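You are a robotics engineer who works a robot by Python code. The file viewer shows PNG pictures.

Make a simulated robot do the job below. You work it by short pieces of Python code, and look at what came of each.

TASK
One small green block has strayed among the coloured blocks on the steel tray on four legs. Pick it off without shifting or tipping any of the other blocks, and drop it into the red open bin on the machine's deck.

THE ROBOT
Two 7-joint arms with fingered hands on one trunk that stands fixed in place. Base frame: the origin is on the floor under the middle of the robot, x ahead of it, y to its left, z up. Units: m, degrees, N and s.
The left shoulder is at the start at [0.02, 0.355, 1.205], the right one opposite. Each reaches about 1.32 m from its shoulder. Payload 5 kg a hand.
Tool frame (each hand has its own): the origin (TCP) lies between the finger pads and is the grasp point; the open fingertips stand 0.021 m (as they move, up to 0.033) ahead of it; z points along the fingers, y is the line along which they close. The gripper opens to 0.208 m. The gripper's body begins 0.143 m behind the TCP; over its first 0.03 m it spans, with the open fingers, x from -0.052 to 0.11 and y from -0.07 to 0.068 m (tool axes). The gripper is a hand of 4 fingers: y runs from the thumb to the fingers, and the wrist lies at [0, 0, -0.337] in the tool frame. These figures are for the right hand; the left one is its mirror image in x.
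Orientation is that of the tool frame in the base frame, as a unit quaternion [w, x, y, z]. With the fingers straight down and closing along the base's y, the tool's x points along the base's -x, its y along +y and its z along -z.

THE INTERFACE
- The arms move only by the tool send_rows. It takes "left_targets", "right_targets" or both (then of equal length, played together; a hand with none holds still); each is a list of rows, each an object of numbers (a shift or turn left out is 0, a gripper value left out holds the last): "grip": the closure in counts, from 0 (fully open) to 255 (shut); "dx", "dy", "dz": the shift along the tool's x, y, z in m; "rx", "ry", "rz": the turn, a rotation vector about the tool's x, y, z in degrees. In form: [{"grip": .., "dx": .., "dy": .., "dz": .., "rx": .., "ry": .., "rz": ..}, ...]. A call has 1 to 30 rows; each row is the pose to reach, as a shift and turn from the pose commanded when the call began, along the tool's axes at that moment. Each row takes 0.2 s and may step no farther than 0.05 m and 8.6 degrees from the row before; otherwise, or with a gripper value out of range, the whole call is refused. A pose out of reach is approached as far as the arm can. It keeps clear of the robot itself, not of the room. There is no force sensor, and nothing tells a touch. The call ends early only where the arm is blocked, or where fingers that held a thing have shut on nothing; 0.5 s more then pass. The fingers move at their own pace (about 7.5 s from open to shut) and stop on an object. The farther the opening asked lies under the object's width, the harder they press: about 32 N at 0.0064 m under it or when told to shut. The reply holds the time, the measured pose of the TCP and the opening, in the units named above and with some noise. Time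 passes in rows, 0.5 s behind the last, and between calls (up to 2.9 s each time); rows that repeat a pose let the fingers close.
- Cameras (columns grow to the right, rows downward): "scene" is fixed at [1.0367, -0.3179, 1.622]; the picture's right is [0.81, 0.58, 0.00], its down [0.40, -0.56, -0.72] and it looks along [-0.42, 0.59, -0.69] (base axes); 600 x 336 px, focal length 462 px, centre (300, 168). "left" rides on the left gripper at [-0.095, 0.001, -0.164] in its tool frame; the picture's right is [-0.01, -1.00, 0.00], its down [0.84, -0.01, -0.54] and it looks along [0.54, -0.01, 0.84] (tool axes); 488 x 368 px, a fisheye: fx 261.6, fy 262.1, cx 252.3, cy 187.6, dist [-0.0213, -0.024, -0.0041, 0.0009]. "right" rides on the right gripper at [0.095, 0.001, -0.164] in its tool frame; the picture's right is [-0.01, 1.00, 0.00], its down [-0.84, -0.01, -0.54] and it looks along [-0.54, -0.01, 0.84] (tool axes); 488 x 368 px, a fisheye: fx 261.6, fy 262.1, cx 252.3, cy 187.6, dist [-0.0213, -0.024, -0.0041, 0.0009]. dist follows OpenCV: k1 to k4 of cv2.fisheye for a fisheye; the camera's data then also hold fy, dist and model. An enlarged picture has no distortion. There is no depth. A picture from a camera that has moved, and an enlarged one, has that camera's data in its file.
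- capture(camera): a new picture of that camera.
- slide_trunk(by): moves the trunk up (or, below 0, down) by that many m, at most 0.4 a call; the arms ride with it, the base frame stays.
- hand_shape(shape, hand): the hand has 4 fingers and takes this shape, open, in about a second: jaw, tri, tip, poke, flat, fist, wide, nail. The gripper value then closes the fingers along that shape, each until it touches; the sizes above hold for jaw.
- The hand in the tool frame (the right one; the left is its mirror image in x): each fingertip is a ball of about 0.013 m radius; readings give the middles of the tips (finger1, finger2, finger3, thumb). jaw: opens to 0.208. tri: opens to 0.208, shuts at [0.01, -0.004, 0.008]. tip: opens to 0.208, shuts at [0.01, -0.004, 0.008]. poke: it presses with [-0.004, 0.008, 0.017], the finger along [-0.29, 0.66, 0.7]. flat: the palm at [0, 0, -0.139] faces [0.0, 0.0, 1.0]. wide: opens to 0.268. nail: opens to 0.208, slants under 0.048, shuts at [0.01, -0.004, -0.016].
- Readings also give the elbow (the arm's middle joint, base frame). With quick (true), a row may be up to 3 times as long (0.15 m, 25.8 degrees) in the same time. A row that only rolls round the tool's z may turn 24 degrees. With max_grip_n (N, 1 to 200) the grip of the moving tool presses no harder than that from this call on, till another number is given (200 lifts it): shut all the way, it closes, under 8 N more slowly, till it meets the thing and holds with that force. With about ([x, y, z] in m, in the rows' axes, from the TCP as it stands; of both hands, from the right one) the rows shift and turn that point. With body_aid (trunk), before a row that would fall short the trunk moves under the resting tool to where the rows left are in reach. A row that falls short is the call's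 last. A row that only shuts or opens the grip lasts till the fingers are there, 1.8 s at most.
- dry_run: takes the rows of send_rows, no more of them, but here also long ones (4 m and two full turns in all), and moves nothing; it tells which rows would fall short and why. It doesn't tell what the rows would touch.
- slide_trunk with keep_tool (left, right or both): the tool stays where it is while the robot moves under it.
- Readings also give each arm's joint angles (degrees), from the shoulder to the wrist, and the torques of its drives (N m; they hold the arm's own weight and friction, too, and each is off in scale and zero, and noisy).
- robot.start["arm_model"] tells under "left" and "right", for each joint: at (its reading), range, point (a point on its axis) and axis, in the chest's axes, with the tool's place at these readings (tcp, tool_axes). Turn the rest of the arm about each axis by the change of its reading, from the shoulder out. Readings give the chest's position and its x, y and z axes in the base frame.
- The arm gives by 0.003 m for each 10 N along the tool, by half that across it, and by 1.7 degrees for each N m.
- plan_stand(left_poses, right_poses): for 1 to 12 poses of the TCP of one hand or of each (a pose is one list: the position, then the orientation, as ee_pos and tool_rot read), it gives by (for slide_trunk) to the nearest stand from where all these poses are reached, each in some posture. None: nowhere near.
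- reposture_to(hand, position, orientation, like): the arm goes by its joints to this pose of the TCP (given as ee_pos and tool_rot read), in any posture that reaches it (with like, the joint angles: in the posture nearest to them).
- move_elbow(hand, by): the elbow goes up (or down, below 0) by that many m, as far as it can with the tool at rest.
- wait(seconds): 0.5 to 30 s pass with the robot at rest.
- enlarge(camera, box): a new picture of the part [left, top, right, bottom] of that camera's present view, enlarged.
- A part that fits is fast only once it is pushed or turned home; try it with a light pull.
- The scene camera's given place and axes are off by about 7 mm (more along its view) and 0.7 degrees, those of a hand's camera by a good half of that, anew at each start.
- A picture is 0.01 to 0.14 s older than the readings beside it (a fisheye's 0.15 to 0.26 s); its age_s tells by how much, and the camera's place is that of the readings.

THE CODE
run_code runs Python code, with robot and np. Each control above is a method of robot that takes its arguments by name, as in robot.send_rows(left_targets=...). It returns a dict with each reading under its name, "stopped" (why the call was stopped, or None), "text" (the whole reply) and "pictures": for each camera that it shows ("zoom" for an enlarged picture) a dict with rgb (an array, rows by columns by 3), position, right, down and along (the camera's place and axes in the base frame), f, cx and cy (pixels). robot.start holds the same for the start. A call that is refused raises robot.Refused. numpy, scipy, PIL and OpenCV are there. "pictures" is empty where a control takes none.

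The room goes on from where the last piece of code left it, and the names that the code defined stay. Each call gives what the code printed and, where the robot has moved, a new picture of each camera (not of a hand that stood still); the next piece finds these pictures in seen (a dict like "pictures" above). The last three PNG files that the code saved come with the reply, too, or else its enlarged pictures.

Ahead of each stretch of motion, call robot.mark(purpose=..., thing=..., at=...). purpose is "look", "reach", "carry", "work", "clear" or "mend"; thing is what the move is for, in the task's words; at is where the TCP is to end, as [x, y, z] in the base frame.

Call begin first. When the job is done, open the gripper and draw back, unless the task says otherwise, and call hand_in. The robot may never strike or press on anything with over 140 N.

Request:
begin()

```text
The code runs in /workdir/runs/start0.
clock: 0.0
left_ee_pos: [0.4826, 0.4725, 1.1777]
left_tool_rot: [-0.001, -0.168, 0.986, -0.001]
left_grip_width: 0.2075
left_shape: jaw
left_fingertips: [[-0.0293, 0.1168, 0.0081], [0.029, 0.1168, 0.008], [0.029, -0.1171, 0.0083], [-0.0295, -0.1166, 0.0084]]
left_joint angles: [-5.5, 131.5, 23.5, 118.1, -46.7, 82.7, -34.4]
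left_joint torques: [27.17, 25.69, 21.08, -17.74, 0.06, -0.22, -0.09]
left_elbow: [0.0863, 0.7275, 1.5457]
right_ee_pos: [0.467, -0.0002, 1.2409]
right_tool_rot: [0.0, -0.168, 0.986, 0.001]
right_grip_width: 0.2077
right_shape: jaw
right_fingertips: [[0.0294, 0.1152, 0.0087], [-0.0289, 0.1161, 0.0095], [-0.0295, -0.1159, 0.0087], [0.0289, -0.1173, 0.008]]
right_joint angles: [123.5, 16.2, -82.6, 100.9, 125.1, -98.9, -19.7]
right_joint torques: [44.37, 6.87, 20.75, -12.89, -0.2, -0.23, 0.09]
right_elbow: [0.4339, -0.4633, 1.4842]
trunk travel left (down, up): [-0.583, 0.038]
chest position: [0.0002, -0.0011, 1.205]
chest axes: [[1.0, 0.0, -0.0006], [0.0, 1.0, 0.0], [0.0006, 0.0, 1.0]]
at 0 s; pictures: scene, right, left
```

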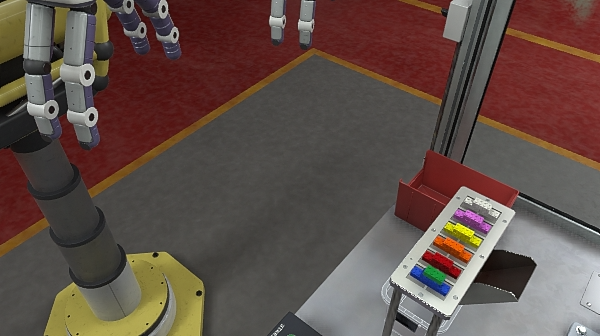

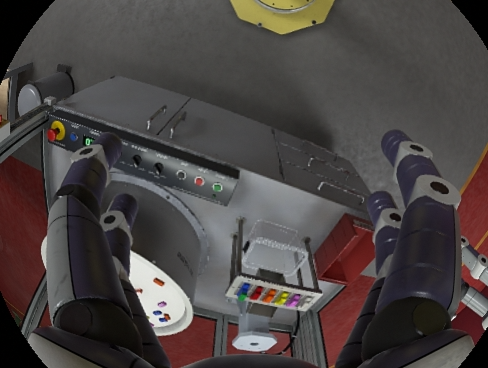

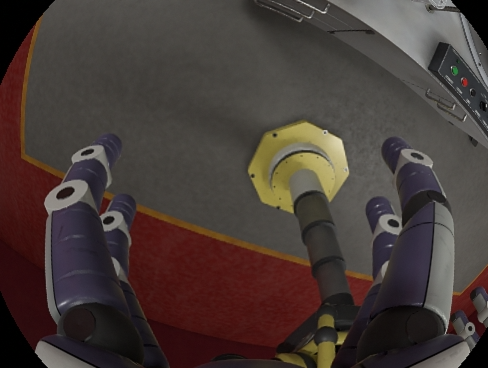

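```python
from PIL import Image
print(robot.start.keys())
for k,v in robot.start['pictures'].items():
    print(k,{a:b for a,b in v.items() if a!='rgb'})
print(robot.start['arm_model'])
z1=robot.enlarge(camera='scene',box=[370,140,570,336])['pictures']['zoom']
z2=robot.enlarge(camera='scene',box=[390,245,490,310])['pictures']['zoom']
z3=robot.enlarge(camera='right',box=[215,240,335,350])['pictures']['zoom']
for z in (z1,z2,z3): print(z['rgb'].shape,{a:b for a,b in z.items() if a!='rgb'})
```

```text
dict_keys(['stopped', 'text', 'clock', 'left_ee_pos', 'left_tool_rot', 'left_grip_width', 'left_shape', 'left_fingertips', 'left_joint angles', 'left_joint torques', 'left_elbow', 'right_ee_pos', 'right_tool_rot', 'right_grip_width', 'right_shape', 'right_fingertips', 'right_joint angles', 'right_joint torques', 'right_elbow', 'trunk travel left (down, up)', 'chest position', 'chest axes', 'pictures', 'arm_model'])
scene {'position': array([ 1.0367, -0.3179,  1.622 ]), 'right': array([0.8134, 0.5818, 0.    ]), 'down': array([ 0.4007, -0.5602, -0.725 ]), 'along': array([-0.4217,  0.5897, -0.6888]), 'f': 461.6, 'cx': 300.0, 'cy': 168.0, 'age_s': 0.033}
right {'position': array([ 0.3774, -0.0305,  1.4046]), 'right': array([-3.177e-01,  9.482e-01,  3.000e-04]), 'down': array([0.799 , 0.2675, 0.5385]), 'along': array([ 0.5105,  0.1712, -0.8427]), 'f': 261.6, 'cx': 252.3, 'cy': 187.6, 'fy': 262.1, 'dist': array([-0.0213, -0.024 , -0.0041,  0.0009]), 'model': 'fisheye', 'age_s': 0.194}
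left {'position': array([0.572 , 0.5045, 1.3417]), 'right': array([ 3.460e-01, -9.383e-01,  8.000e-04]), 'down': array([-0.7914, -0.2913,  0.5375]), 'along': array([-0.5041, -0.1866, -0.8433]), 'f': 261.6, 'cx': 252.3, 'cy': 187.6, 'fy': 262.1, 'dist': array([-0.0213, -0.024 , -0.0041,  0.0009]), 'model': 'fisheye', 'age_s': 0.192}
{'left': {'at': [-5.52, 131.52, 23.5, 118.09, -46.72, 82.71, -34.39], 'range': [[-66.0, 170.0], [-23.0, 147.0], [-147.0, 147.0], [2.0, 144.0], [-164.0, 164.0], [-115.0, 115.0], [-172.0, 172.0]], 'point': [[0.02, 0.2686, 0.0], [0.02, 0.3553, 0.0], [0.0298, 0.4698, 0.1009], [0.0875, 0.7271, 0.344], [0.2266, 0.6588, 0.3503], [0.4827, 0.4715, 0.3099], [0.4827, 0.4715, 0.2549]], 'axis': [[0.0, -1.0, 0.0], [0.9954, 0.0, -0.0962], [-0.0638, -0.7487, -0.6598], [0.3308, 0.6079, -0.7218], [-0.8006, 0.5857, 0.1264], [0.5905, 0.807, 0.0005], [-0.0008, 0.0, 1.0]], 'slides': [False, False, False, False, False, False, False], 'tcp': [0.483, 0.4715, -0.0273], 'tool_axes': [[-0.9431, -0.3325, -0.0008], [-0.3325, 0.9431, -0.0002], [0.0008, 0.0, -1.0]]}, 'right': {'at': [123.47, 16.19, -82.62, 100.89, 125.12, -98.86, -19.68], 'range': [[-66.0, 170.0], [-23.0, 147.0], [-147.0, 147.0], [2.0, 144.0], [-164.0, 164.0], [-115.0, 115.0], [-172.0, 172.0]], 'point': [[0.02, -0.2686, 0.0], [0.02, -0.3553, 0.0], [0.1425, -0.3979, 0.081], [0.4342, -0.462, 0.2795], [0.4654, -0.3167, 0.324], [0.4672, -0.0007, 0.3735], [0.4673, -0.0007, 0.3185]], 'axis': [[0.0, -1.0, 0.0], [0.5515, 0.0, -0.8342], [0.8011, -0.2787, 0.5296], [-0.5768, -0.1233, 0.8076], [0.0056, 0.9879, 0.1548], [1.0, -0.0058, 0.0009], [0.0009, 0.0009, -1.0]], 'slides': [False, False, False, False, False, False, False], 'tcp': [0.4675, -0.0004, 0.0364], 'tool_axes': [[-0.9435, -0.3313, -0.0012], [-0.3313, 0.9435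, 0.0006], [0.0009, 0.0009, -1.0]]}}
(336, 600, 3) {'position': array([ 1.0367, -0.3179,  1.622 ]), 'right': array([0.8134, 0.5818, 0.    ]), 'down': array([ 0.4007, -0.5602, -0.725 ]), 'along': array([-0.4217,  0.5897, -0.6888]), 'f': 791.3, 'cx': 85.7, 'cy': 48.0, 'age_s': 0.033}
(336, 600, 3) {'position': array([ 1.0367, -0.3179,  1.622 ]), 'right': array([0.8134, 0.5818, 0.    ]), 'down': array([ 0.4007, -0.5602, -0.725 ]), 'along': array([-0.4217,  0.5897, -0.6888]), 'f': 2386.0, 'cx': -423.7, 'cy': -398.0, 'age_s': 0.033}
(488, 488, 3) {'position': array([ 0.3774, -0.0305,  1.4046]), 'right': array([-3.177e-01,  9.482e-01,  3.000e-04]), 'down': array([0.799 , 0.2675, 0.5385]), 'along': array([ 0.5105,  0.1712, -0.8427]), 'f': 873.8, 'cx': 147.6, 'cy': -178.1, 'age_s': 0.194}
at 0 s; pictures: 002_zoom.png, 003_zoom.png, 004_zoom.png
```

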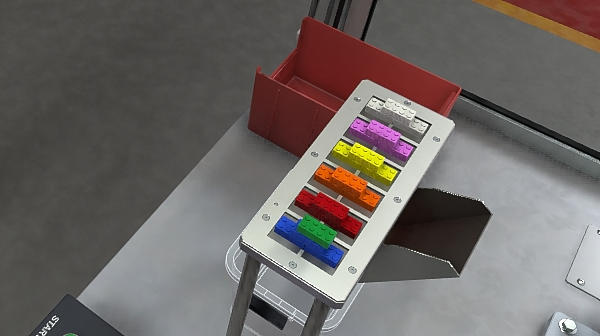

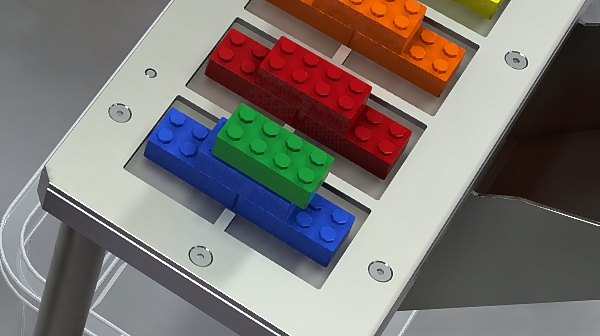

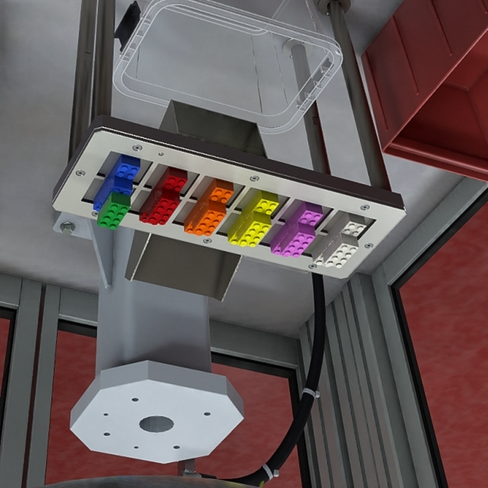

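```python
def save(z,name,s=2):
    im=Image.fromarray(z['rgb']); im=im.resize((im.width*s,im.height*s),Image.LANCZOS); im.save(name)
zs=robot.enlarge(camera='scene',box=[402,255,472,300])['pictures']['zoom']
zr=robot.enlarge(camera='right',box=[222,272,268,312])['pictures']['zoom']
zr2=robot.enlarge(camera='right',box=[130,150,420,368])['pictures']['zoom']
for z in (zs,zr,zr2): print(z['rgb'].shape,{a:b for a,b in z.items() if a!='rgb'})
save(zs,'a.png');save(zr,'b.png');save(zr2,'c.png')
```

```text
(336, 600, 3) {'position': array([ 1.0367, -0.3179,  1.622 ]), 'right': array([0.8134, 0.5818, 0.    ]), 'down': array([ 0.4007, -0.5602, -0.725 ]), 'along': array([-0.4217,  0.5897, -0.6888]), 'f': 3446.4, 'cx': -722.9, 'cy': -649.6, 'age_s': 0.033}
(488, 488, 3) {'position': array([ 0.3774, -0.0305,  1.4046]), 'right': array([-3.177e-01,  9.482e-01,  3.000e-04]), 'down': array([0.799 , 0.2675, 0.5385]), 'along': array([ 0.5105,  0.1712, -0.8427]), 'f': 1820.5, 'cx': 299.7, 'cy': -534.6, 'age_s': 0.194}
(488, 488, 3) {'position': array([ 0.3774, -0.0305,  1.4046]), 'right': array([-3.177e-01,  9.482e-01,  3.000e-04]), 'down': array([0.799 , 0.2675, 0.5385]), 'along': array([ 0.5105,  0.1712, -0.8427]), 'f': 290.5, 'cx': 188.5, 'cy': 108.1, 'age_s': 0.194}
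at 0 s; pictures: a.png, b.png, c.png
```

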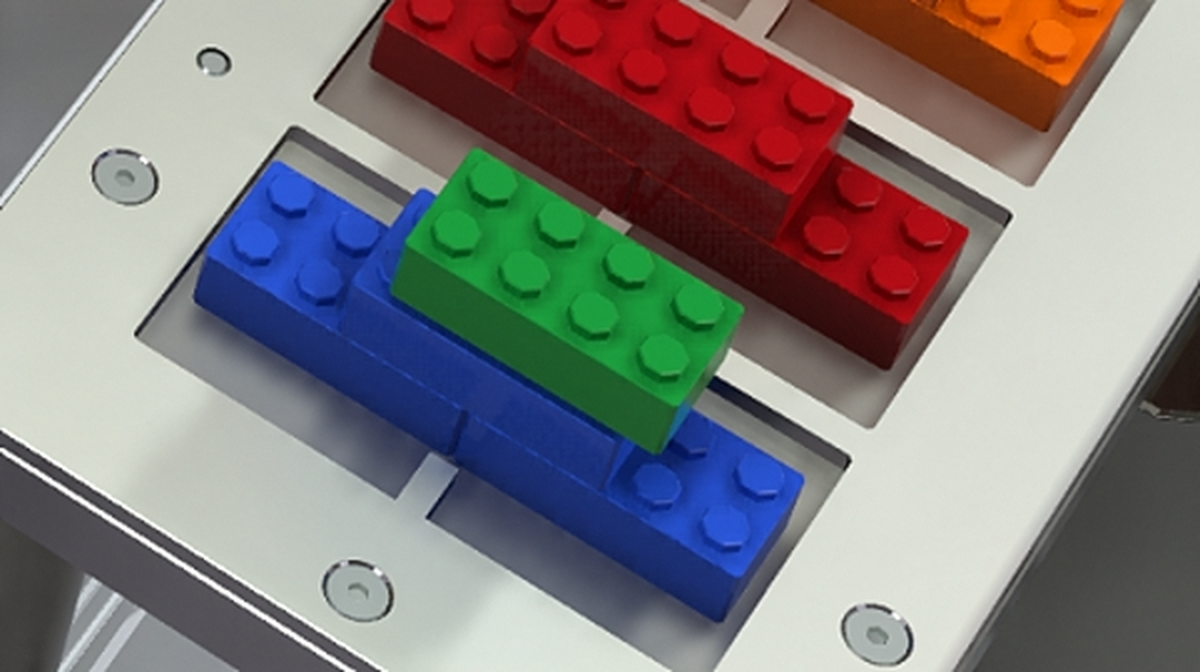

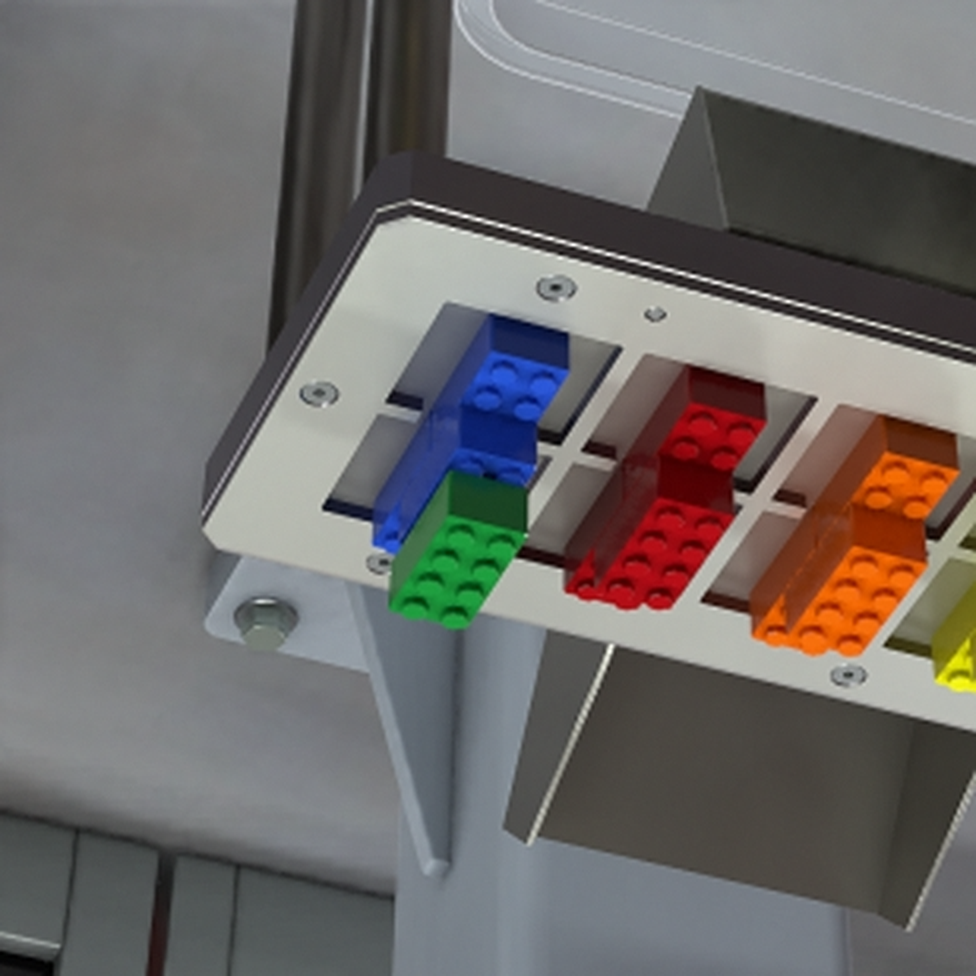

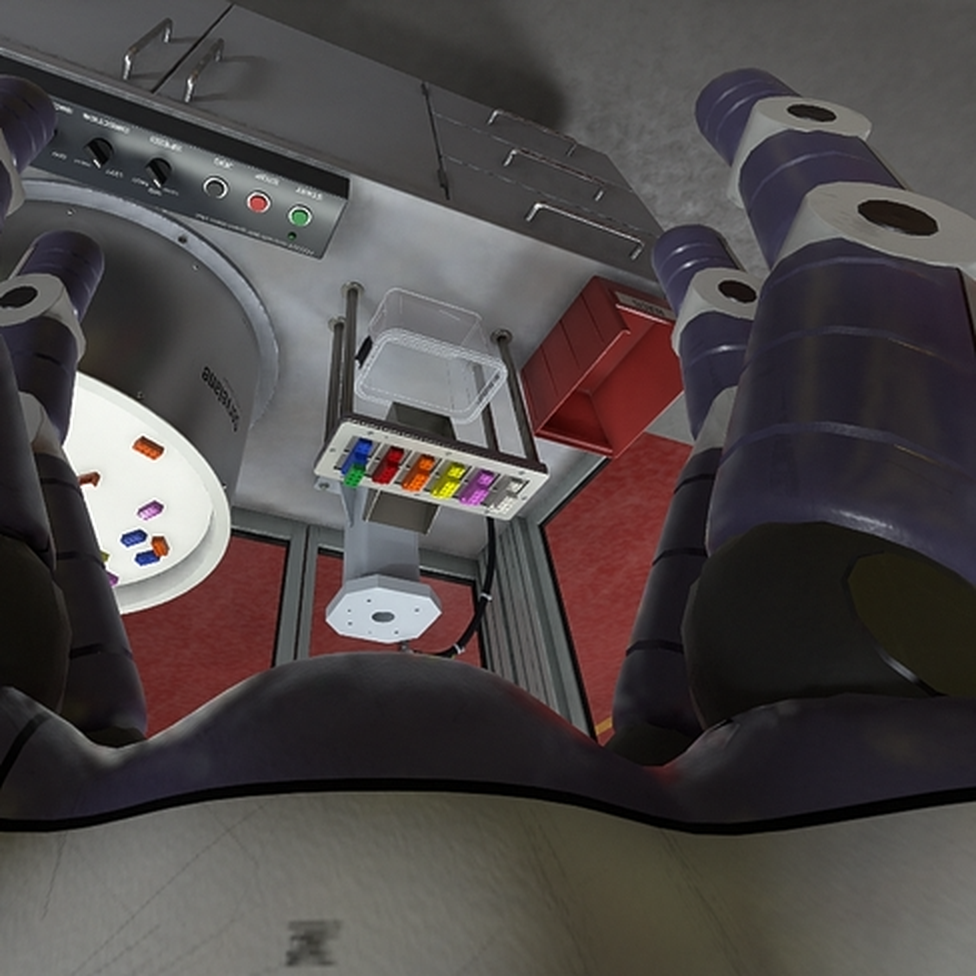

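```python
import cv2
from scipy.spatial.transform import Rotation as Rot
np.set_printoptions(precision=4,suppress=True)
def ray(c,u,v,s=1):
    u=u/s; v=v/s
    if c.get('model')=='fisheye':
        K=np.array([[c['f'],0,c['cx']],[0,c['fy'],c['cy']],[0,0,1]])
        x,y=cv2.fisheye.undistortPoints(np.array([[[u,v]]],float),K,np.array(c['dist'],float))[0,0]
    else:
        x=(u-c['cx'])/c['f']; y=(v-c['cy'])/c['f']
    d=c['right']*x+c['down']*y+c['along']
    return np.array(c['position']),d/np.linalg.norm(d)
def tri(*rs):
    A=np.zeros((3,3));b=np.zeros(3)
    for o,d in rs:
        M=np.eye(3)-np.outer(d,d);A+=M;b+=M@o
    p=np.linalg.solve(A,b)
    return p,[np.linalg.norm(np.cross(p-o,d)) for o,d in rs]
def onz(r,z):
    o,d=r; return o+d*(z-o[2])/d[2]
def proj(c,p,s=1):
    q=np.array(p)-c['position']; x=q@c['right'];y=q@c['down'];z=q@c['along']
    if c.get('model')=='fisheye':
        K=np.array([[c['f'],0,c['cx']],[0,c['fy'],c['cy']],[0,0,1]])
        return cv2.fisheye.distortPoints(np.array([[[x/z,y/z]]]),K,np.array(c['dist'],float))[0,0]*s
    return np.array([c['cx']+c['f']*x/z,c['cy']+c['f']*y/z])*s
pairs={'s00':((455,232),(462,537)),'s10':((523,272),(447,561)),'s20':((592,314),(431,584)),'s30':((663,355),(415,607)),
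's01':((492,181),(502,547)),'s11':((560,222),(486,571)),'s21':((630,264),(470,594)),'s31':((700,305),(454,617)),
'scrA':((125,177),(556,288)),'scrB':((358,591),(319,393)),'scrC':((877,634),(381,563)),'pin':((212,61),(654,313)),
'blue00':((254,241),(503,372)),'blue01':((290,194),(544,382)),'red_top00':((578,31),(670,520)),'red_top31':((811,98),(658,598))}
P={}
for k,(a,b) in pairs.items():
    p,e=tri(ray(zs,*a,2),ray(zr,*b,2)); P[k]=p; print(k,p,np.round(e,4))
print(np.mean([P[k] for k in P if k[0]=='s' and k[1]!='c'],0))
zb=robot.enlarge(camera='scene',box=[385,140,535,240])['pictures']['zoom']
zbr=robot.enlarge(camera='right',box=[300,200,390,295])['pictures']['zoom']
save(zb,'a.png');save(zbr,'b.png')
save(robot.start['pictures']['scene'],'c.png')
```

```text
s00 [0.9578 0.1376 1.0032] [0. 0.]
s10 [0.9657 0.1372 1.0032] [0. 0.]
s20 [0.9736 0.1366 1.003 ] [0.0001 0.0001]
s30 [0.9817 0.1361 1.003 ] [0.0003 0.0003]
s01 [0.9583 0.1456 1.0033] [0.0002 0.0002]
s11 [0.9663 0.145  1.0033] [0.0002 0.0002]
s21 [0.9744 0.1445 1.003 ] [0.0002 0.0002]
s31 [0.9824 0.144  1.003 ] [0.0003 0.0003]
scrA [0.9213 0.1436 0.9749] [0.0003 0.0003]
scrB [0.9645 0.1107 0.975 ] [0.0002 0.0002]
scrC [1.0111 0.137  0.9756] [0.0004 0.0004]
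pin [0.9223 0.1631 0.975 ] [0.0004 0.0004]
blue00 [0.9378 0.1388 0.9824] [0.0003 0.0003]
blue01 [0.9383 0.1469 0.9822] [0.0002 0.0002]
red_top00 [0.9565 0.1776 0.9923] [0.0002 0.0002]
red_top31 [0.9808 0.1838 0.9921] [0.0005 0.0005]
[0.97   0.1408 1.0031]
at 0 s; pictures: a.png, b.png, c.png
```

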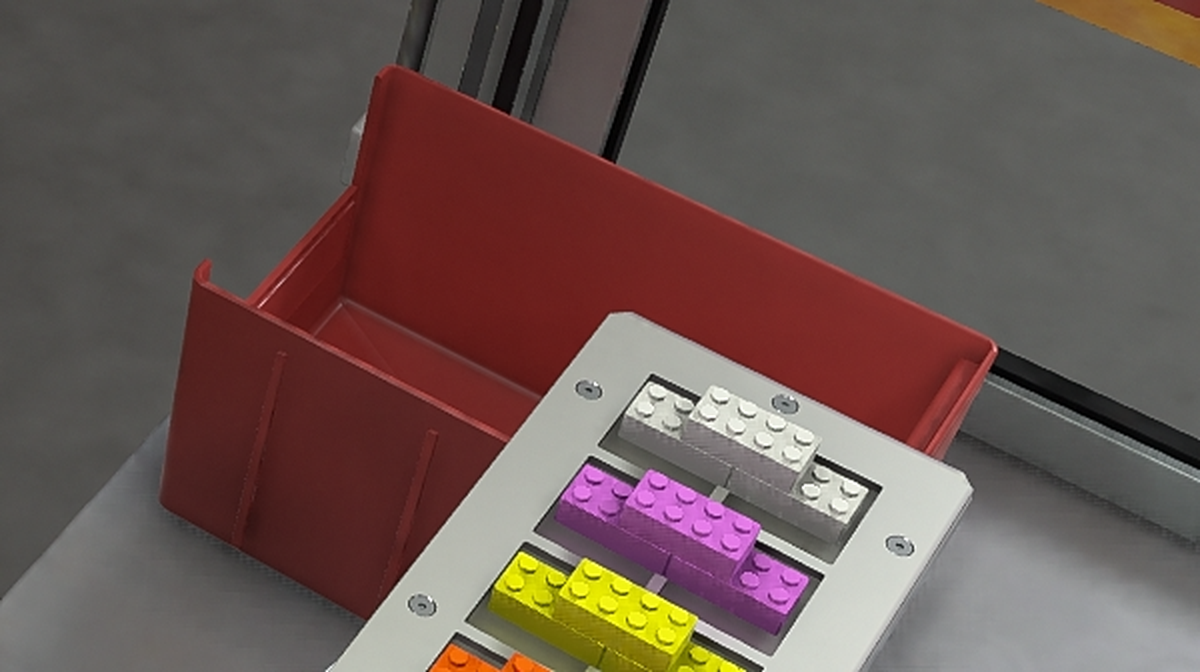

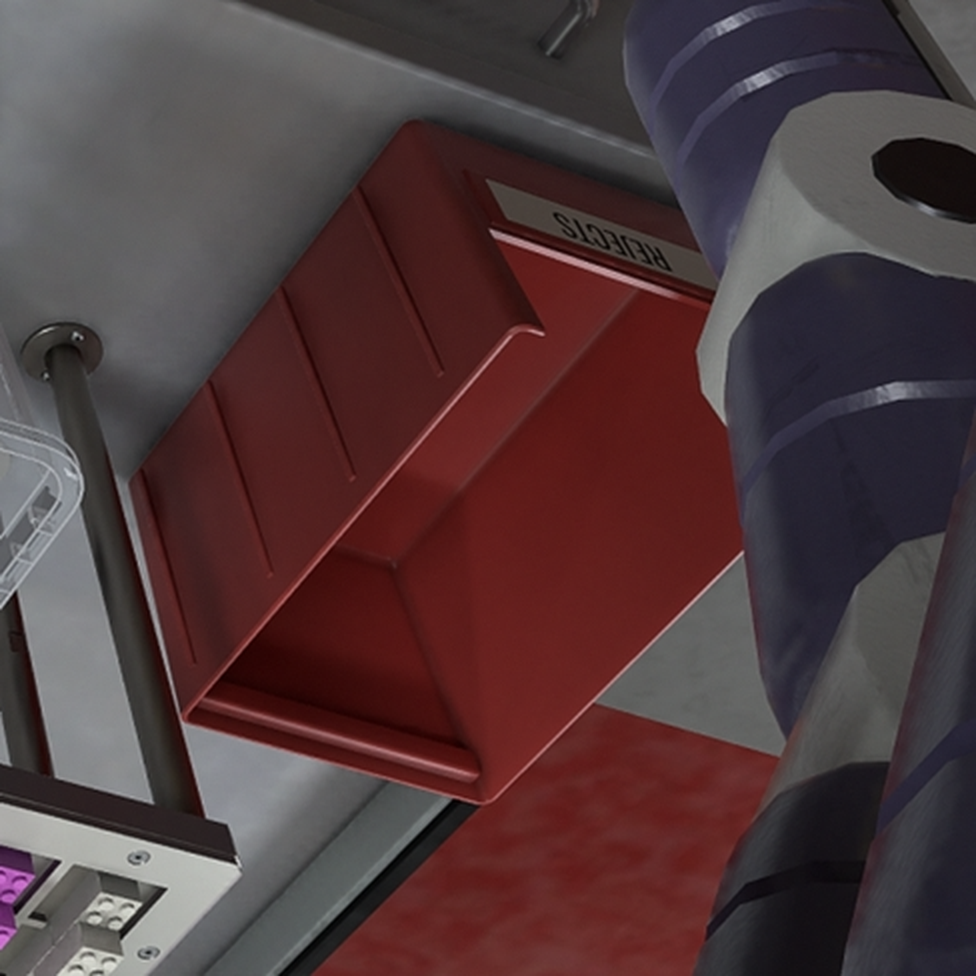

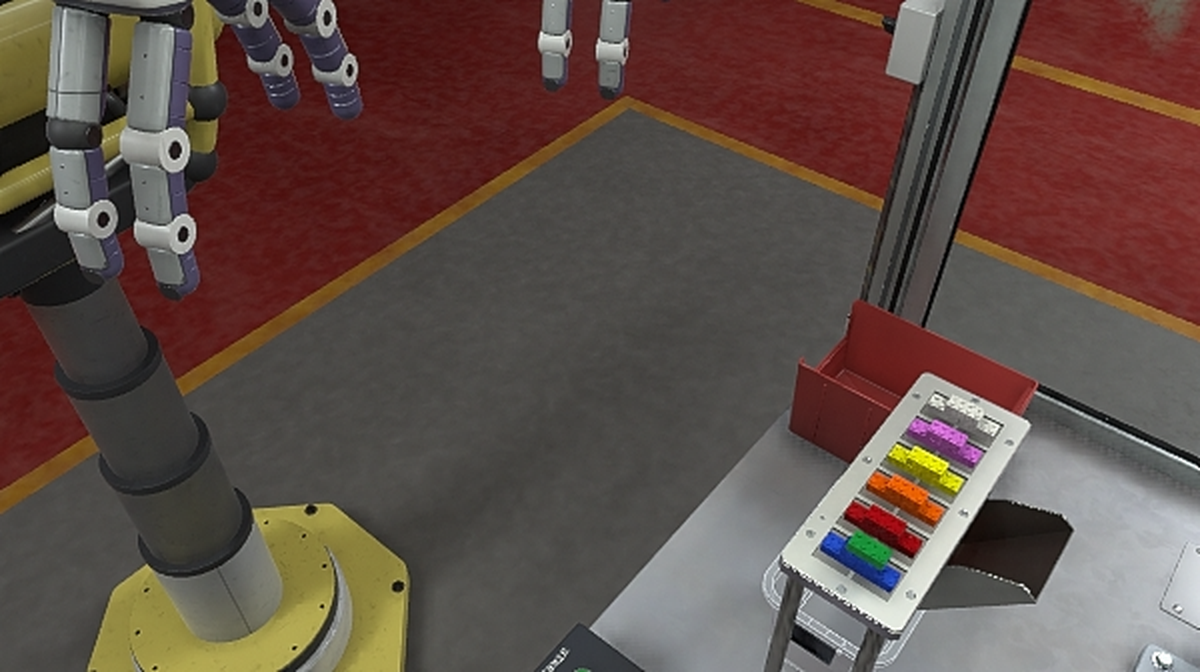

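```python
f1=robot.enlarge(camera='scene',box=[15,90,125,155])['pictures']['zoom']
f2=robot.enlarge(camera='scene',box=[245,0,345,56])['pictures']['zoom']
f3=robot.enlarge(camera='right',box=[420,220,488,340])['pictures']['zoom']
save(f1,'a.png');save(f2,'b.png');save(f3,'c.png')
for k,(a,b) in {'bin_nearfront_top':((197,275),(516,327)),'bin_farback_top':((996,347),(487,803)),'bin_nearfront_bot':((162,503),(412,122)),'scrW':((588,390),(138,857)),'scrW2':((785,404),(148,953))}.items():
    p,e=tri(ray(zb,*a,2),ray(zbr,*b,2)); P[k]=p; print(k,p,np.round(e,4))
print(onz(ray(zb,388,67,2),P['bin_farback_top'][2]), onz(ray(zbr,184,718,2),P['bin_farback_top'][2]))
```

```text
bin_nearfront_top [0.7814 0.4436 0.8483] [0.0017 0.0017]
bin_farback_top [1.0203 0.5745 0.8474] [0.0005 0.0005]
bin_nearfront_bot [0.7854 0.4475 0.7264] [0.0007 0.0007]
scrW [0.9341 0.3426 0.9754] [0.0006 0.0006]
scrW2 [0.9813 0.3694 0.9758] [0.0005 0.0005]
[0.7892 0.5892 0.8474] [1.01   0.4294 0.8474]
at 0 s; pictures: a.png, b.png, c.png
```

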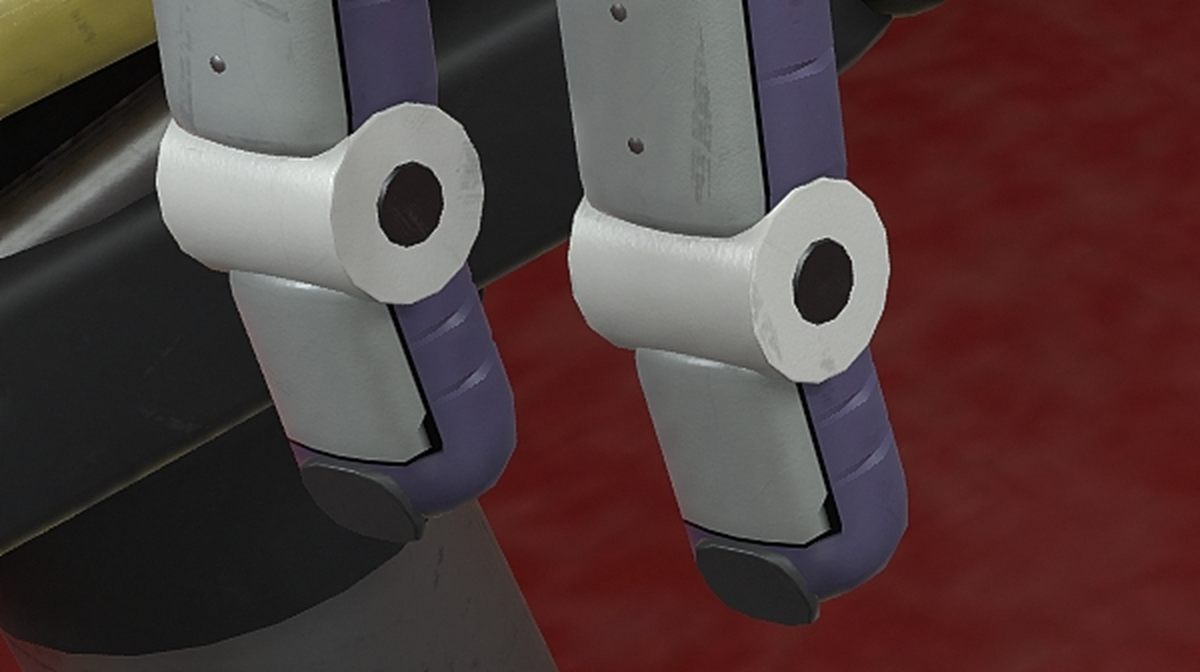

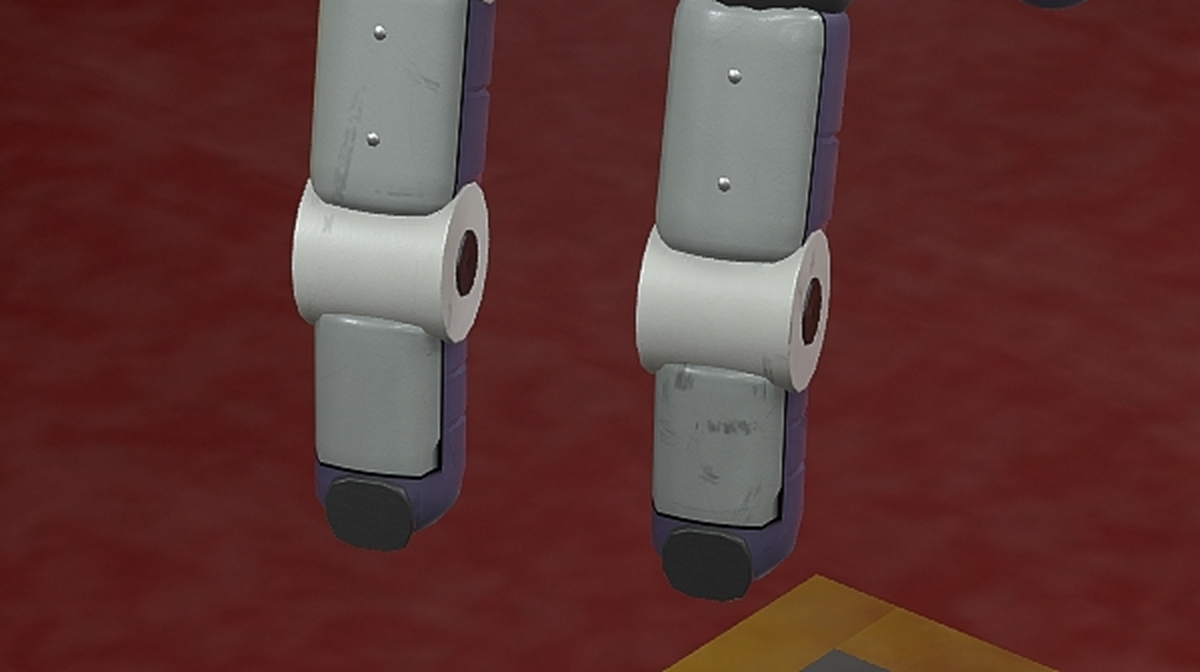

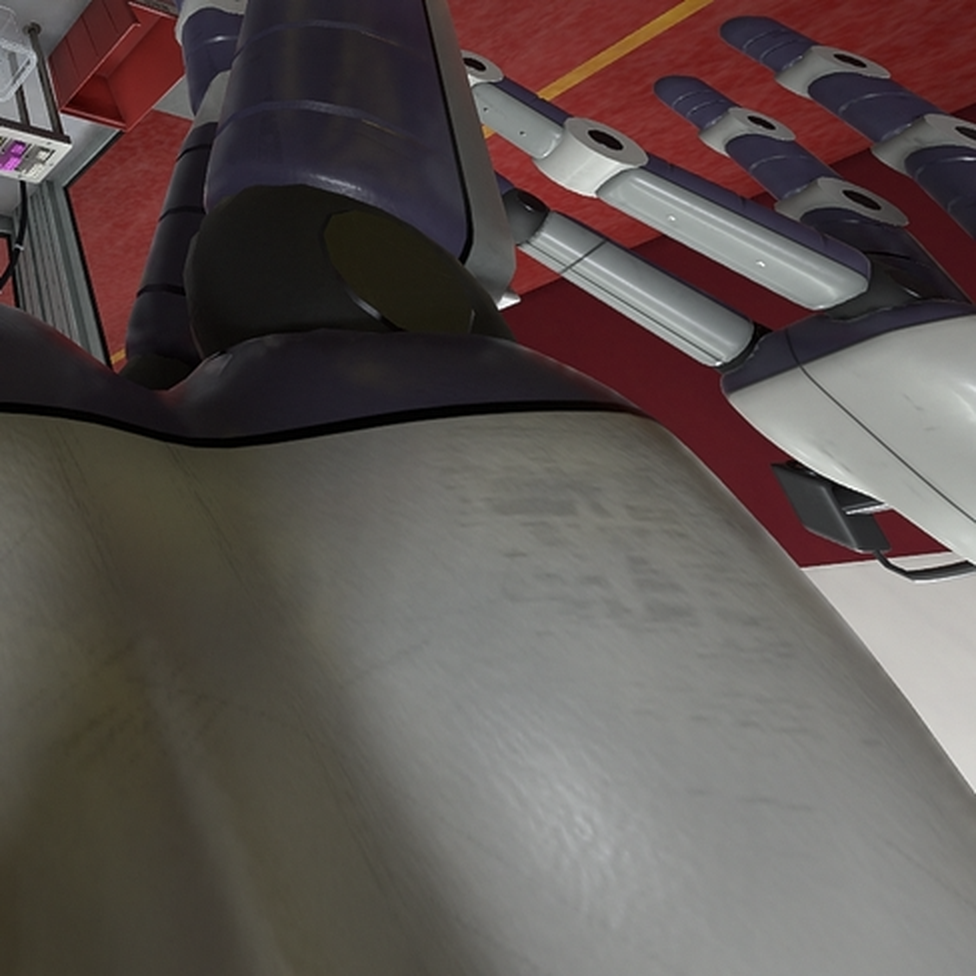

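```python
S=robot.start['pictures']['scene']; Rr=robot.start['pictures']['right']
print('panel bottom', onz(ray(zb,960,432,2),0.726), onz(ray(zb,1190,540,2),0.726))
print('bolt scene', onz(ray(z1,568,326),0.74),'bolt right',onz(ray(zr,265,630,2),0.74))
for z in (0.9,0.95,1.0,1.05,1.1): print('pedestal',z,onz(ray(z3,157,423),z),onz(ray(z3,165,385),z))
for z in (0.85,1.0,1.1,1.2): print('post',z,onz(ray(S,870,300,2),z),onz(ray(S,925,320,2),z),onz(ray(S,945,2,2),z),onz(ray(S,890,75,2),z))
def Rtool(yaw,t):
    # closing axis along the brick (yaw from base x); camera on +y side; wrist leaning to +y by t
    a=np.radians(yaw); t=np.radians(t)
    u=np.array([np.cos(a),np.sin(a),0]); v=np.array([-np.sin(a),np.cos(a),0]); w=np.array([0,0,1.])
    z=-w*np.cos(t)-v*np.sin(t); x=-v*np.cos(t)+w*np.sin(t); y=np.cross(z,x)
    return np.column_stack([x,y,z])
def q_of(R):
    q=Rot.from_matrix(R).as_quat(); return [float(q[3]),float(q[0]),float(q[1]),float(q[2])]
def R_of(q): return Rot.from_quat([q[1],q[2],q[3],q[0]]).as_matrix()
def row(p0,R0,p,R,grip=None):
    d=R0.T@(np.array(p)-p0); r=np.degrees(Rot.from_matrix(R0.T@R).as_rotvec())
    o=dict(dx=float(d[0]),dy=float(d[1]),dz=float(d[2]),rx=float(r[0]),ry=float(r[1]),rz=float(r[2]))
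    if grip is not None:o['grip']=float(grip)
    return o
p0=np.array(robot.start['left_ee_pos']);R0=R_of(robot.start['left_tool_rot'])
G=np.array([0.970,0.1408,1.003]); off=np.array([-0.01,-0.004,0.008])
for t in (0,10,20,30):
    R=Rtool(-3.6,t); pg=G-R@off
    r=robot.dry_run(left_targets=[row(p0,R0,pg+[0,0,0.05],R),row(p0,R0,pg,R)])
    print(t,r['text'])
    print(robot.plan_stand(left_poses=[list(map(float,pg+[0,0,0.05]))+q_of(R),list(map(float,pg))+q_of(R)])['text'])
f1=robot.enlarge(camera='scene',box=[400,0,600,200])['pictures']['zoom']
save(f1,'a.png')
```

```text
panel bottom [1.0201 0.6611 0.726 ] [1.1069 0.6565 0.726 ]
bolt scene [1.2375 0.3809 0.74  ] bolt right [1.4029 0.2043 0.74  ]
pedestal 0.9 [1.5065 0.3599 0.9   ] [1.4148 0.3385 0.9   ]
pedestal 0.95 [1.3946 0.3213 0.95  ] [1.312  0.3019 0.95  ]
pedestal 1.0 [1.2827 0.2826 1.    ] [1.2092 0.2654 1.    ]
pedestal 1.05 [1.1709 0.2439 1.05  ] [1.1064 0.2288 1.05  ]
pedestal 1.1 [1.059  0.2052 1.1   ] [1.0036 0.1922 1.1   ]
post 0.85 [0.8036 0.5957 0.85  ] [0.8743 0.6002 0.85  ] [0.5612 1.5099 0.85  ] [0.5908 1.1673 0.85  ]
post 1.0 [0.8489 0.4182 1.    ] [0.9058 0.4218 1.    ] [0.6536 1.1547 1.    ] [0.6774 0.8787 1.    ]
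post 1.1 [0.8791 0.2999 1.1   ] [0.9269 0.3029 1.1   ] [0.7152 0.918  1.1   ] [0.7352 0.6864 1.1   ]
post 1.2 [0.9093 0.1815 1.2   ] [0.9479 0.184  1.2   ] [0.7768 0.6812 1.2   ] [0.7929 0.494  1.2   ]
0 left hand would fall short: row 1, 2 (row 1: joint 1, 2 at its end (1 is at the shoulder); short by 0.253 m and 28.0 degrees; another posture of the arm reaches the last pose; with body_aid the robot looks for a place from which the rows are in reach)
left fingertips at the last pose, as now bent (base frame): [[0.852, 0.167, 1.003], [0.848, 0.109, 1.003], [1.082, 0.095, 1.003], [1.085, 0.153, 1.003]]
by: None
10 left hand would fall short: row 1, 2 (row 1: joint 1, 2 at its end (1 is at the shoulder); short by 0.234 m and 26.0 degrees; another posture of the arm reaches the last pose; with body_aid the robot looks for a place from which the rows are in reach)
left fingertips at the last pose, as now bent (base frame): [[0.852, 0.167, 0.999], [0.848, 0.11, 1.009], [1.082, 0.096, 1.01], [1.085, 0.153, 1.0]]
by: None
20 left hand would fall short: row 1, 2 (row 1: joint 1, 2 at its end (1 is at the shoulder); short by 0.217 m and 24.0 degrees; another posture of the arm reaches the last pose; with body_aid the robot looks for a place from which the rows are in reach)
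left fingertips at the last pose, as now bent (base frame): [[0.852, 0.166, 0.996], [0.848, 0.112, 1.016], [1.082, 0.097, 1.016], [1.085, 0.152, 0.997]]
by: None
30 left hand would fall short: row 1, 2 (row 1: joint 1, 2 at its end (1 is at the shoulder); short by 0.2 m and 24.0 degrees; another posture of the arm reaches the last pose; with body_aid the robot looks for a place from which the rows are in reach)
left fingertips at the last pose, as now bent (base frame): [[0.851, 0.165, 0.993], [0.848, 0.114, 1.022], [1.082, 0.1, 1.022], [1.085, 0.15, 0.994]]
by: None
at 0 s; pictures: scene, a.png
```

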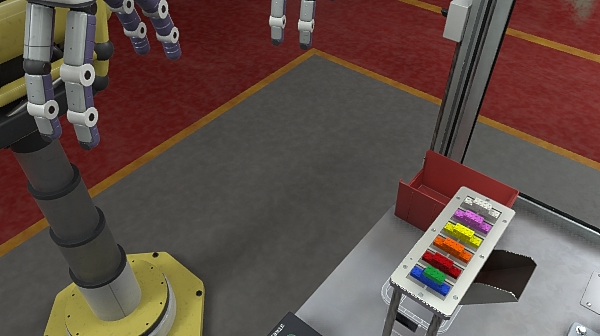

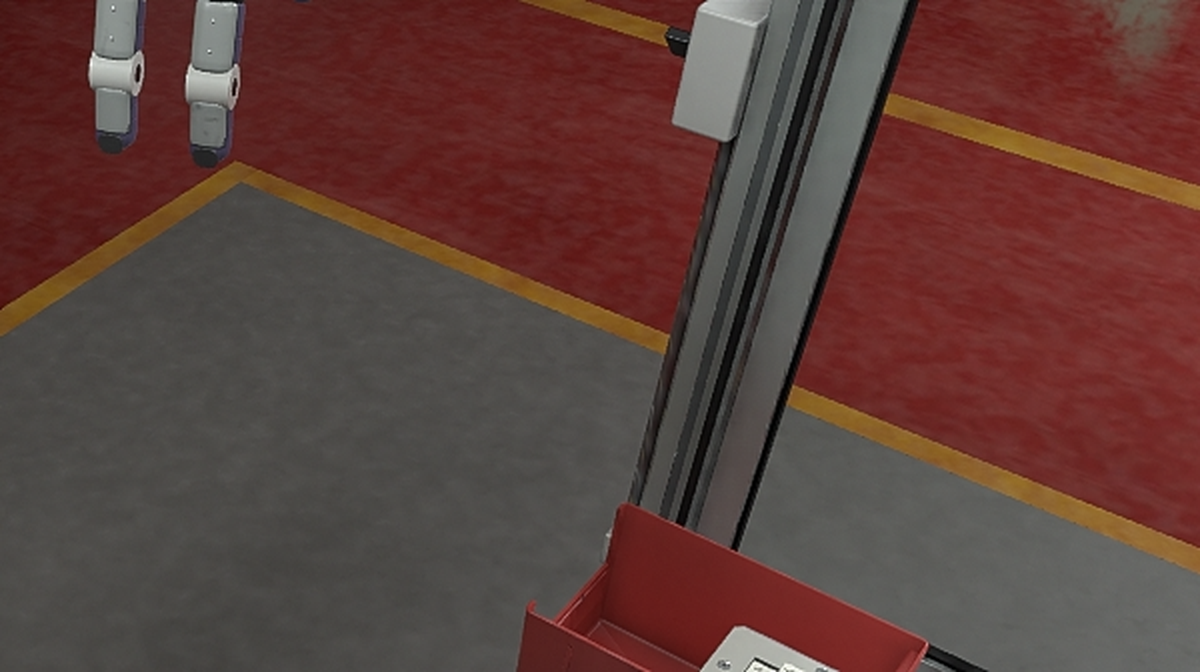

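```python
from scipy.optimize import least_squares
AM=robot.start['arm_model']; chest=np.array([0,0,1.205])
def fk(side,q,full=False):
    m=AM[side]; R=np.eye(3); t=np.zeros(3); pts=[]
    for i in range(7):
        a=np.array(m['axis'][i]);a=a/np.linalg.norm(a); p=np.array(m['point'][i])
        pts.append(R@p+t+chest)
        Ri=Rot.from_rotvec(a*np.radians(q[i]-m['at'][i])).as_matrix()
        t=t+R@(p-Ri@p); R=R@Ri
    T=R@np.array(m['tcp'])+t+chest; RT=R@np.array(m['tool_axes']).T
    return (T,RT,np.array(pts)) if full else (T,RT)
def ik(side,p,R,q0,w=1e-4):
    rg=np.array(AM[side]['range']); q0=np.clip(q0,rg[:,0]+1,rg[:,1]-1)
    def f(q):
        T,RT=fk(side,q)
        return np.r_[(T-p)*10,Rot.from_matrix(RT@R.T).as_rotvec()*2,w*(q-q0)]
    s=least_squares(f,q0,bounds=(rg[:,0],rg[:,1]))
    return s.x,np.linalg.norm(s.fun[:6])
qL=np.array(robot.start['left_joint angles'])
R=Rtool(-3.6,20); pg=G-R@off
for name,p in (('grasp',pg),('pre',pg+[0,0.01,0.04]),('mid',np.array([0.80,0.25,1.10])),('mid2',np.array([0.65,0.35,1.12]))):
  print(name)
  for j3 in (-140,-110,-80,-50,-20,20):
    for sg in (1,-1):
        q,e=ik('left',p,R,np.array([90,10,j3,35,(-j3-180*np.sign(-j3) if sg>0 else -j3),sg*80,0.]))
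        if e<0.01:
            path=np.array([fk('left',qL+(q-qL)*s)[0] for s in np.linspace(0,1,21)])
            u=(p-p0)/np.linalg.norm(p-p0); dev=np.linalg.norm(np.cross(path-p0,u),axis=1).max()
            print(np.round(q),round(e,4),'elbow',fk('left',q,True)[2][3],'dev',round(dev,3),'zmin',path[:,2].min().round(3))
for p in (pg,pg+[0,0.01,0.03],np.array([0.80,0.25,1.10])):
    r=robot.plan_stand(left_poses=[list(map(float,p))+q_of(R)]);print(r['text'])
```

```text
grasp
[ 106.    5. -129.   29.  -30.   83.   13.] 0.0 elbow [0.5161 0.3681 1.3268] dev 0.293 zmin 0.836
[ 103.    7. -113.   29.  134.  -85. -164.] 0.0001 elbow [0.5203 0.381  1.306 ] dev 0.629 zmin 0.811
[ 100.    8. -100.   29.  -58.   88.   18.] 0.0 elbow [0.5233 0.3864 1.2875] dev 0.325 zmin 0.873
[  98.    8.  -91.   29.  113.  -90. -161.] 0.0001 elbow [0.5253 0.3881 1.2736] dev 0.673 zmin 0.87
[ 93.   7. -71.  29. -87.  95.  20.] 0.0 elbow [0.5288 0.3831 1.2432] dev 0.368 zmin 0.902
[  93.    7.  -70.   29.   92.  -96. -159.] 0.0001 elbow [0.529  0.3828 1.2416] dev 0.716 zmin 0.909
[  87.    3.  -41.   29. -116.  103.   19.] 0.0 elbow [0.531  0.3573 1.205 ] dev 0.421 zmin 0.922
[  88.    4.  -49.   29.   72. -101. -160.] 0.0001 elbow [0.5308 0.3661 1.2135] dev 0.754 zmin 0.933
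[  84.   -4.  -11.   29. -147.  109.   13.] 0.0 elbow [0.529  0.3152 1.1846] dev 0.49 zmin 0.932
[  85.    0.  -27.   29.   50. -106. -163.] 0.0001 elbow [0.5306 0.3394 1.1926] dev 0.791 zmin 0.943
[ 86. -14.  34.  29. 164. 111.   1.] 0.0 elbow [0.5197 0.2487 1.199 ] dev 0.62 zmin 0.885
[  94.  -20.   76.   29.  -59. -104.  172.] 0.0004 elbow [0.5091 0.2143 1.2499] dev 0.849 zmin 0.845
pre
[ 108.    4. -129.   26.  -29.   87.   12.] 0.0 elbow [0.5134 0.3621 1.3377] dev 0.302 zmin 0.849
[ 105.    6. -114.   26.  136.  -89. -165.] 0.0001 elbow [0.5171 0.3722 1.3221] dev 0.646 zmin 0.816
[ 102.    7. -100.   26.  -58.   91.   17.] 0.0 elbow [0.5207 0.3772 1.3049] dev 0.33 zmin 0.89
[ 100.    7.  -91.   26.  114.  -93. -162.] 0.0001 elbow [0.5226 0.3786 1.2944] dev 0.688 zmin 0.886
[ 96.   6. -70.  26. -86.  98.  19.] 0.0 elbow [0.5267 0.3741 1.2682] dev 0.372 zmin 0.922
[  96.    6.  -69.   26.   93.  -98. -161.] 0.0002 elbow [0.5269 0.374  1.267 ] dev 0.731 zmin 0.931
[  90.    2.  -40.   26. -116.  105.   18.] 0.0 elbow [0.53   0.3524 1.2369] dev 0.426 zmin 0.948
[  91.    4.  -48.   26.   71. -103. -162.] 0.0001 elbow [0.5296 0.3593 1.2431] dev 0.771 zmin 0.962
[  88.   -3.  -11.   26. -147.  110.   13.] 0.0 elbow [0.5294 0.3176 1.2203] dev 0.496 zmin 0.962
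[  89.   -0.  -25.   26.   48. -108. -164.] 0.0001 elbow [0.5302 0.3359 1.2259] dev 0.807 zmin 0.975
[ 90. -13.  35.  26. 164. 111.   2.] 0.0 elbow [0.5217 0.2623 1.2324] dev 0.618 zmin 0.914
[ 101.  -18.   95.   26.  -76. -102.  172.] 0.0019 elbow [0.5072 0.2315 1.2967] dev 0.855 zmin 0.814
mid
[ 129.   29. -133.   77.  -34.   72.   23.] 0.0 elbow [0.3917 0.5815 1.4729] dev 0.153 zmin 1.033
[ 112.   37. -102.   77.  123.  -84. -145.] 0.0 elbow [0.4218 0.6311 1.3588] dev 0.505 zmin 1.071
[ 113.   37. -103.   77.  -57.   84.   35.] 0.0 elbow [0.4208 0.6304 1.3624] dev 0.19 zmin 1.039
[ 100.   37.  -82.   77.  111.  -93. -140.] 0.0 elbow [0.441  0.633  1.2873] dev 0.544 zmin 1.078
[ 95.  36. -73.  77. -75.  98.  41.] 0.0 elbow [0.4503 0.6266 1.253 ] dev 0.218 zmin 1.038
[  89.   34.  -63.   77.   99. -103. -137.] 0.0 elbow [0.4603 0.6144 1.2165] dev 0.578 zmin 1.079
[ 79.  27. -42.  77. -95. 115.  43.] 0.0 elbow [0.4808 0.5672 1.1427] dev 0.248 zmin 1.03
[  80.   29.  -45.   77.   87. -113. -137.] 0.0 elbow [0.4781 0.5756 1.1523] dev 0.607 zmin 1.076
[ 79.  27. -42.  77. -95. 115.  43.] 0.0 elbow [0.4808 0.5672 1.1426] dev 0.248 zmin 1.03
[  79.   27.  -42.   77.   85. -115. -137.] 0.0 elbow [0.4808 0.5673 1.1426] dev 0.612 zmin 1.075
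[134. -23. 144.  77.  59.  86. -34.] 0.0001 elbow [0.3857 0.1764 1.5138] dev 0.461 zmin 0.843
[ 134.  -23.  144.   77. -121.  -86.  146.] 0.0001 elbow [0.3857 0.1764 1.5139] dev 0.682 zmin 0.758
mid2
[ 143.   48. -136.  100.  -41.   73.   29.] 0.0 elbow [0.26   0.7169 1.4747] dev 0.115 zmin 1.078
[ 117.   56.  -99.  100.  122.  -87. -139.] 0.0 elbow [0.3012 0.7597 1.341 ] dev 0.46 zmin 1.112
[ 118.   56. -101.  100.  -57.   87.   41.] 0.0 elbow [0.2995 0.7591 1.3462] dev 0.137 zmin 1.082
[ 101.   56.  -77.  100.  115.  -96. -134.] 0.0 elbow [0.3271 0.7584 1.2707] dev 0.486 zmin 1.114
[ 98.  56. -74. 100. -67.  97.  47.] 0.0 elbow [0.3318 0.7566 1.2587] dev 0.145 zmin 1.084
[  84.   52.  -54.  100.  107. -107. -130.] 0.0 elbow [0.3598 0.7367 1.191 ] dev 0.51 zmin 1.115
[ 79.  49. -46. 100. -77. 111.  52.] 0.0 elbow [0.3735 0.7216 1.1606] dev 0.151 zmin 1.081
[  75.   46.  -40.  100.  101. -115. -128.] 0.0 elbow [0.3846 0.7068 1.1369] dev 0.525 zmin 1.114
[ 75.  46. -40. 100. -79. 115.  52.] 0.0 elbow [0.3847 0.7068 1.137 ] dev 0.154 zmin 1.08
[  75.   46.  -40.  100.  101. -115. -128.] 0.0 elbow [0.3846 0.7068 1.1369] dev 0.525 zmin 1.114
[146. -23. 141. 100.  54.  83. -50.] 0.0001 elbow [0.3132 0.1775 1.5839] dev 0.438 zmin 0.902
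[ 146.  -23.  141.  100. -126.  -83.  130.] 0.0001 elbow [0.3131 0.1775 1.5839] dev 0.636 zmin 0.796
by: None
by: None
by: 0.0
at 0 s; pictures: scene
```

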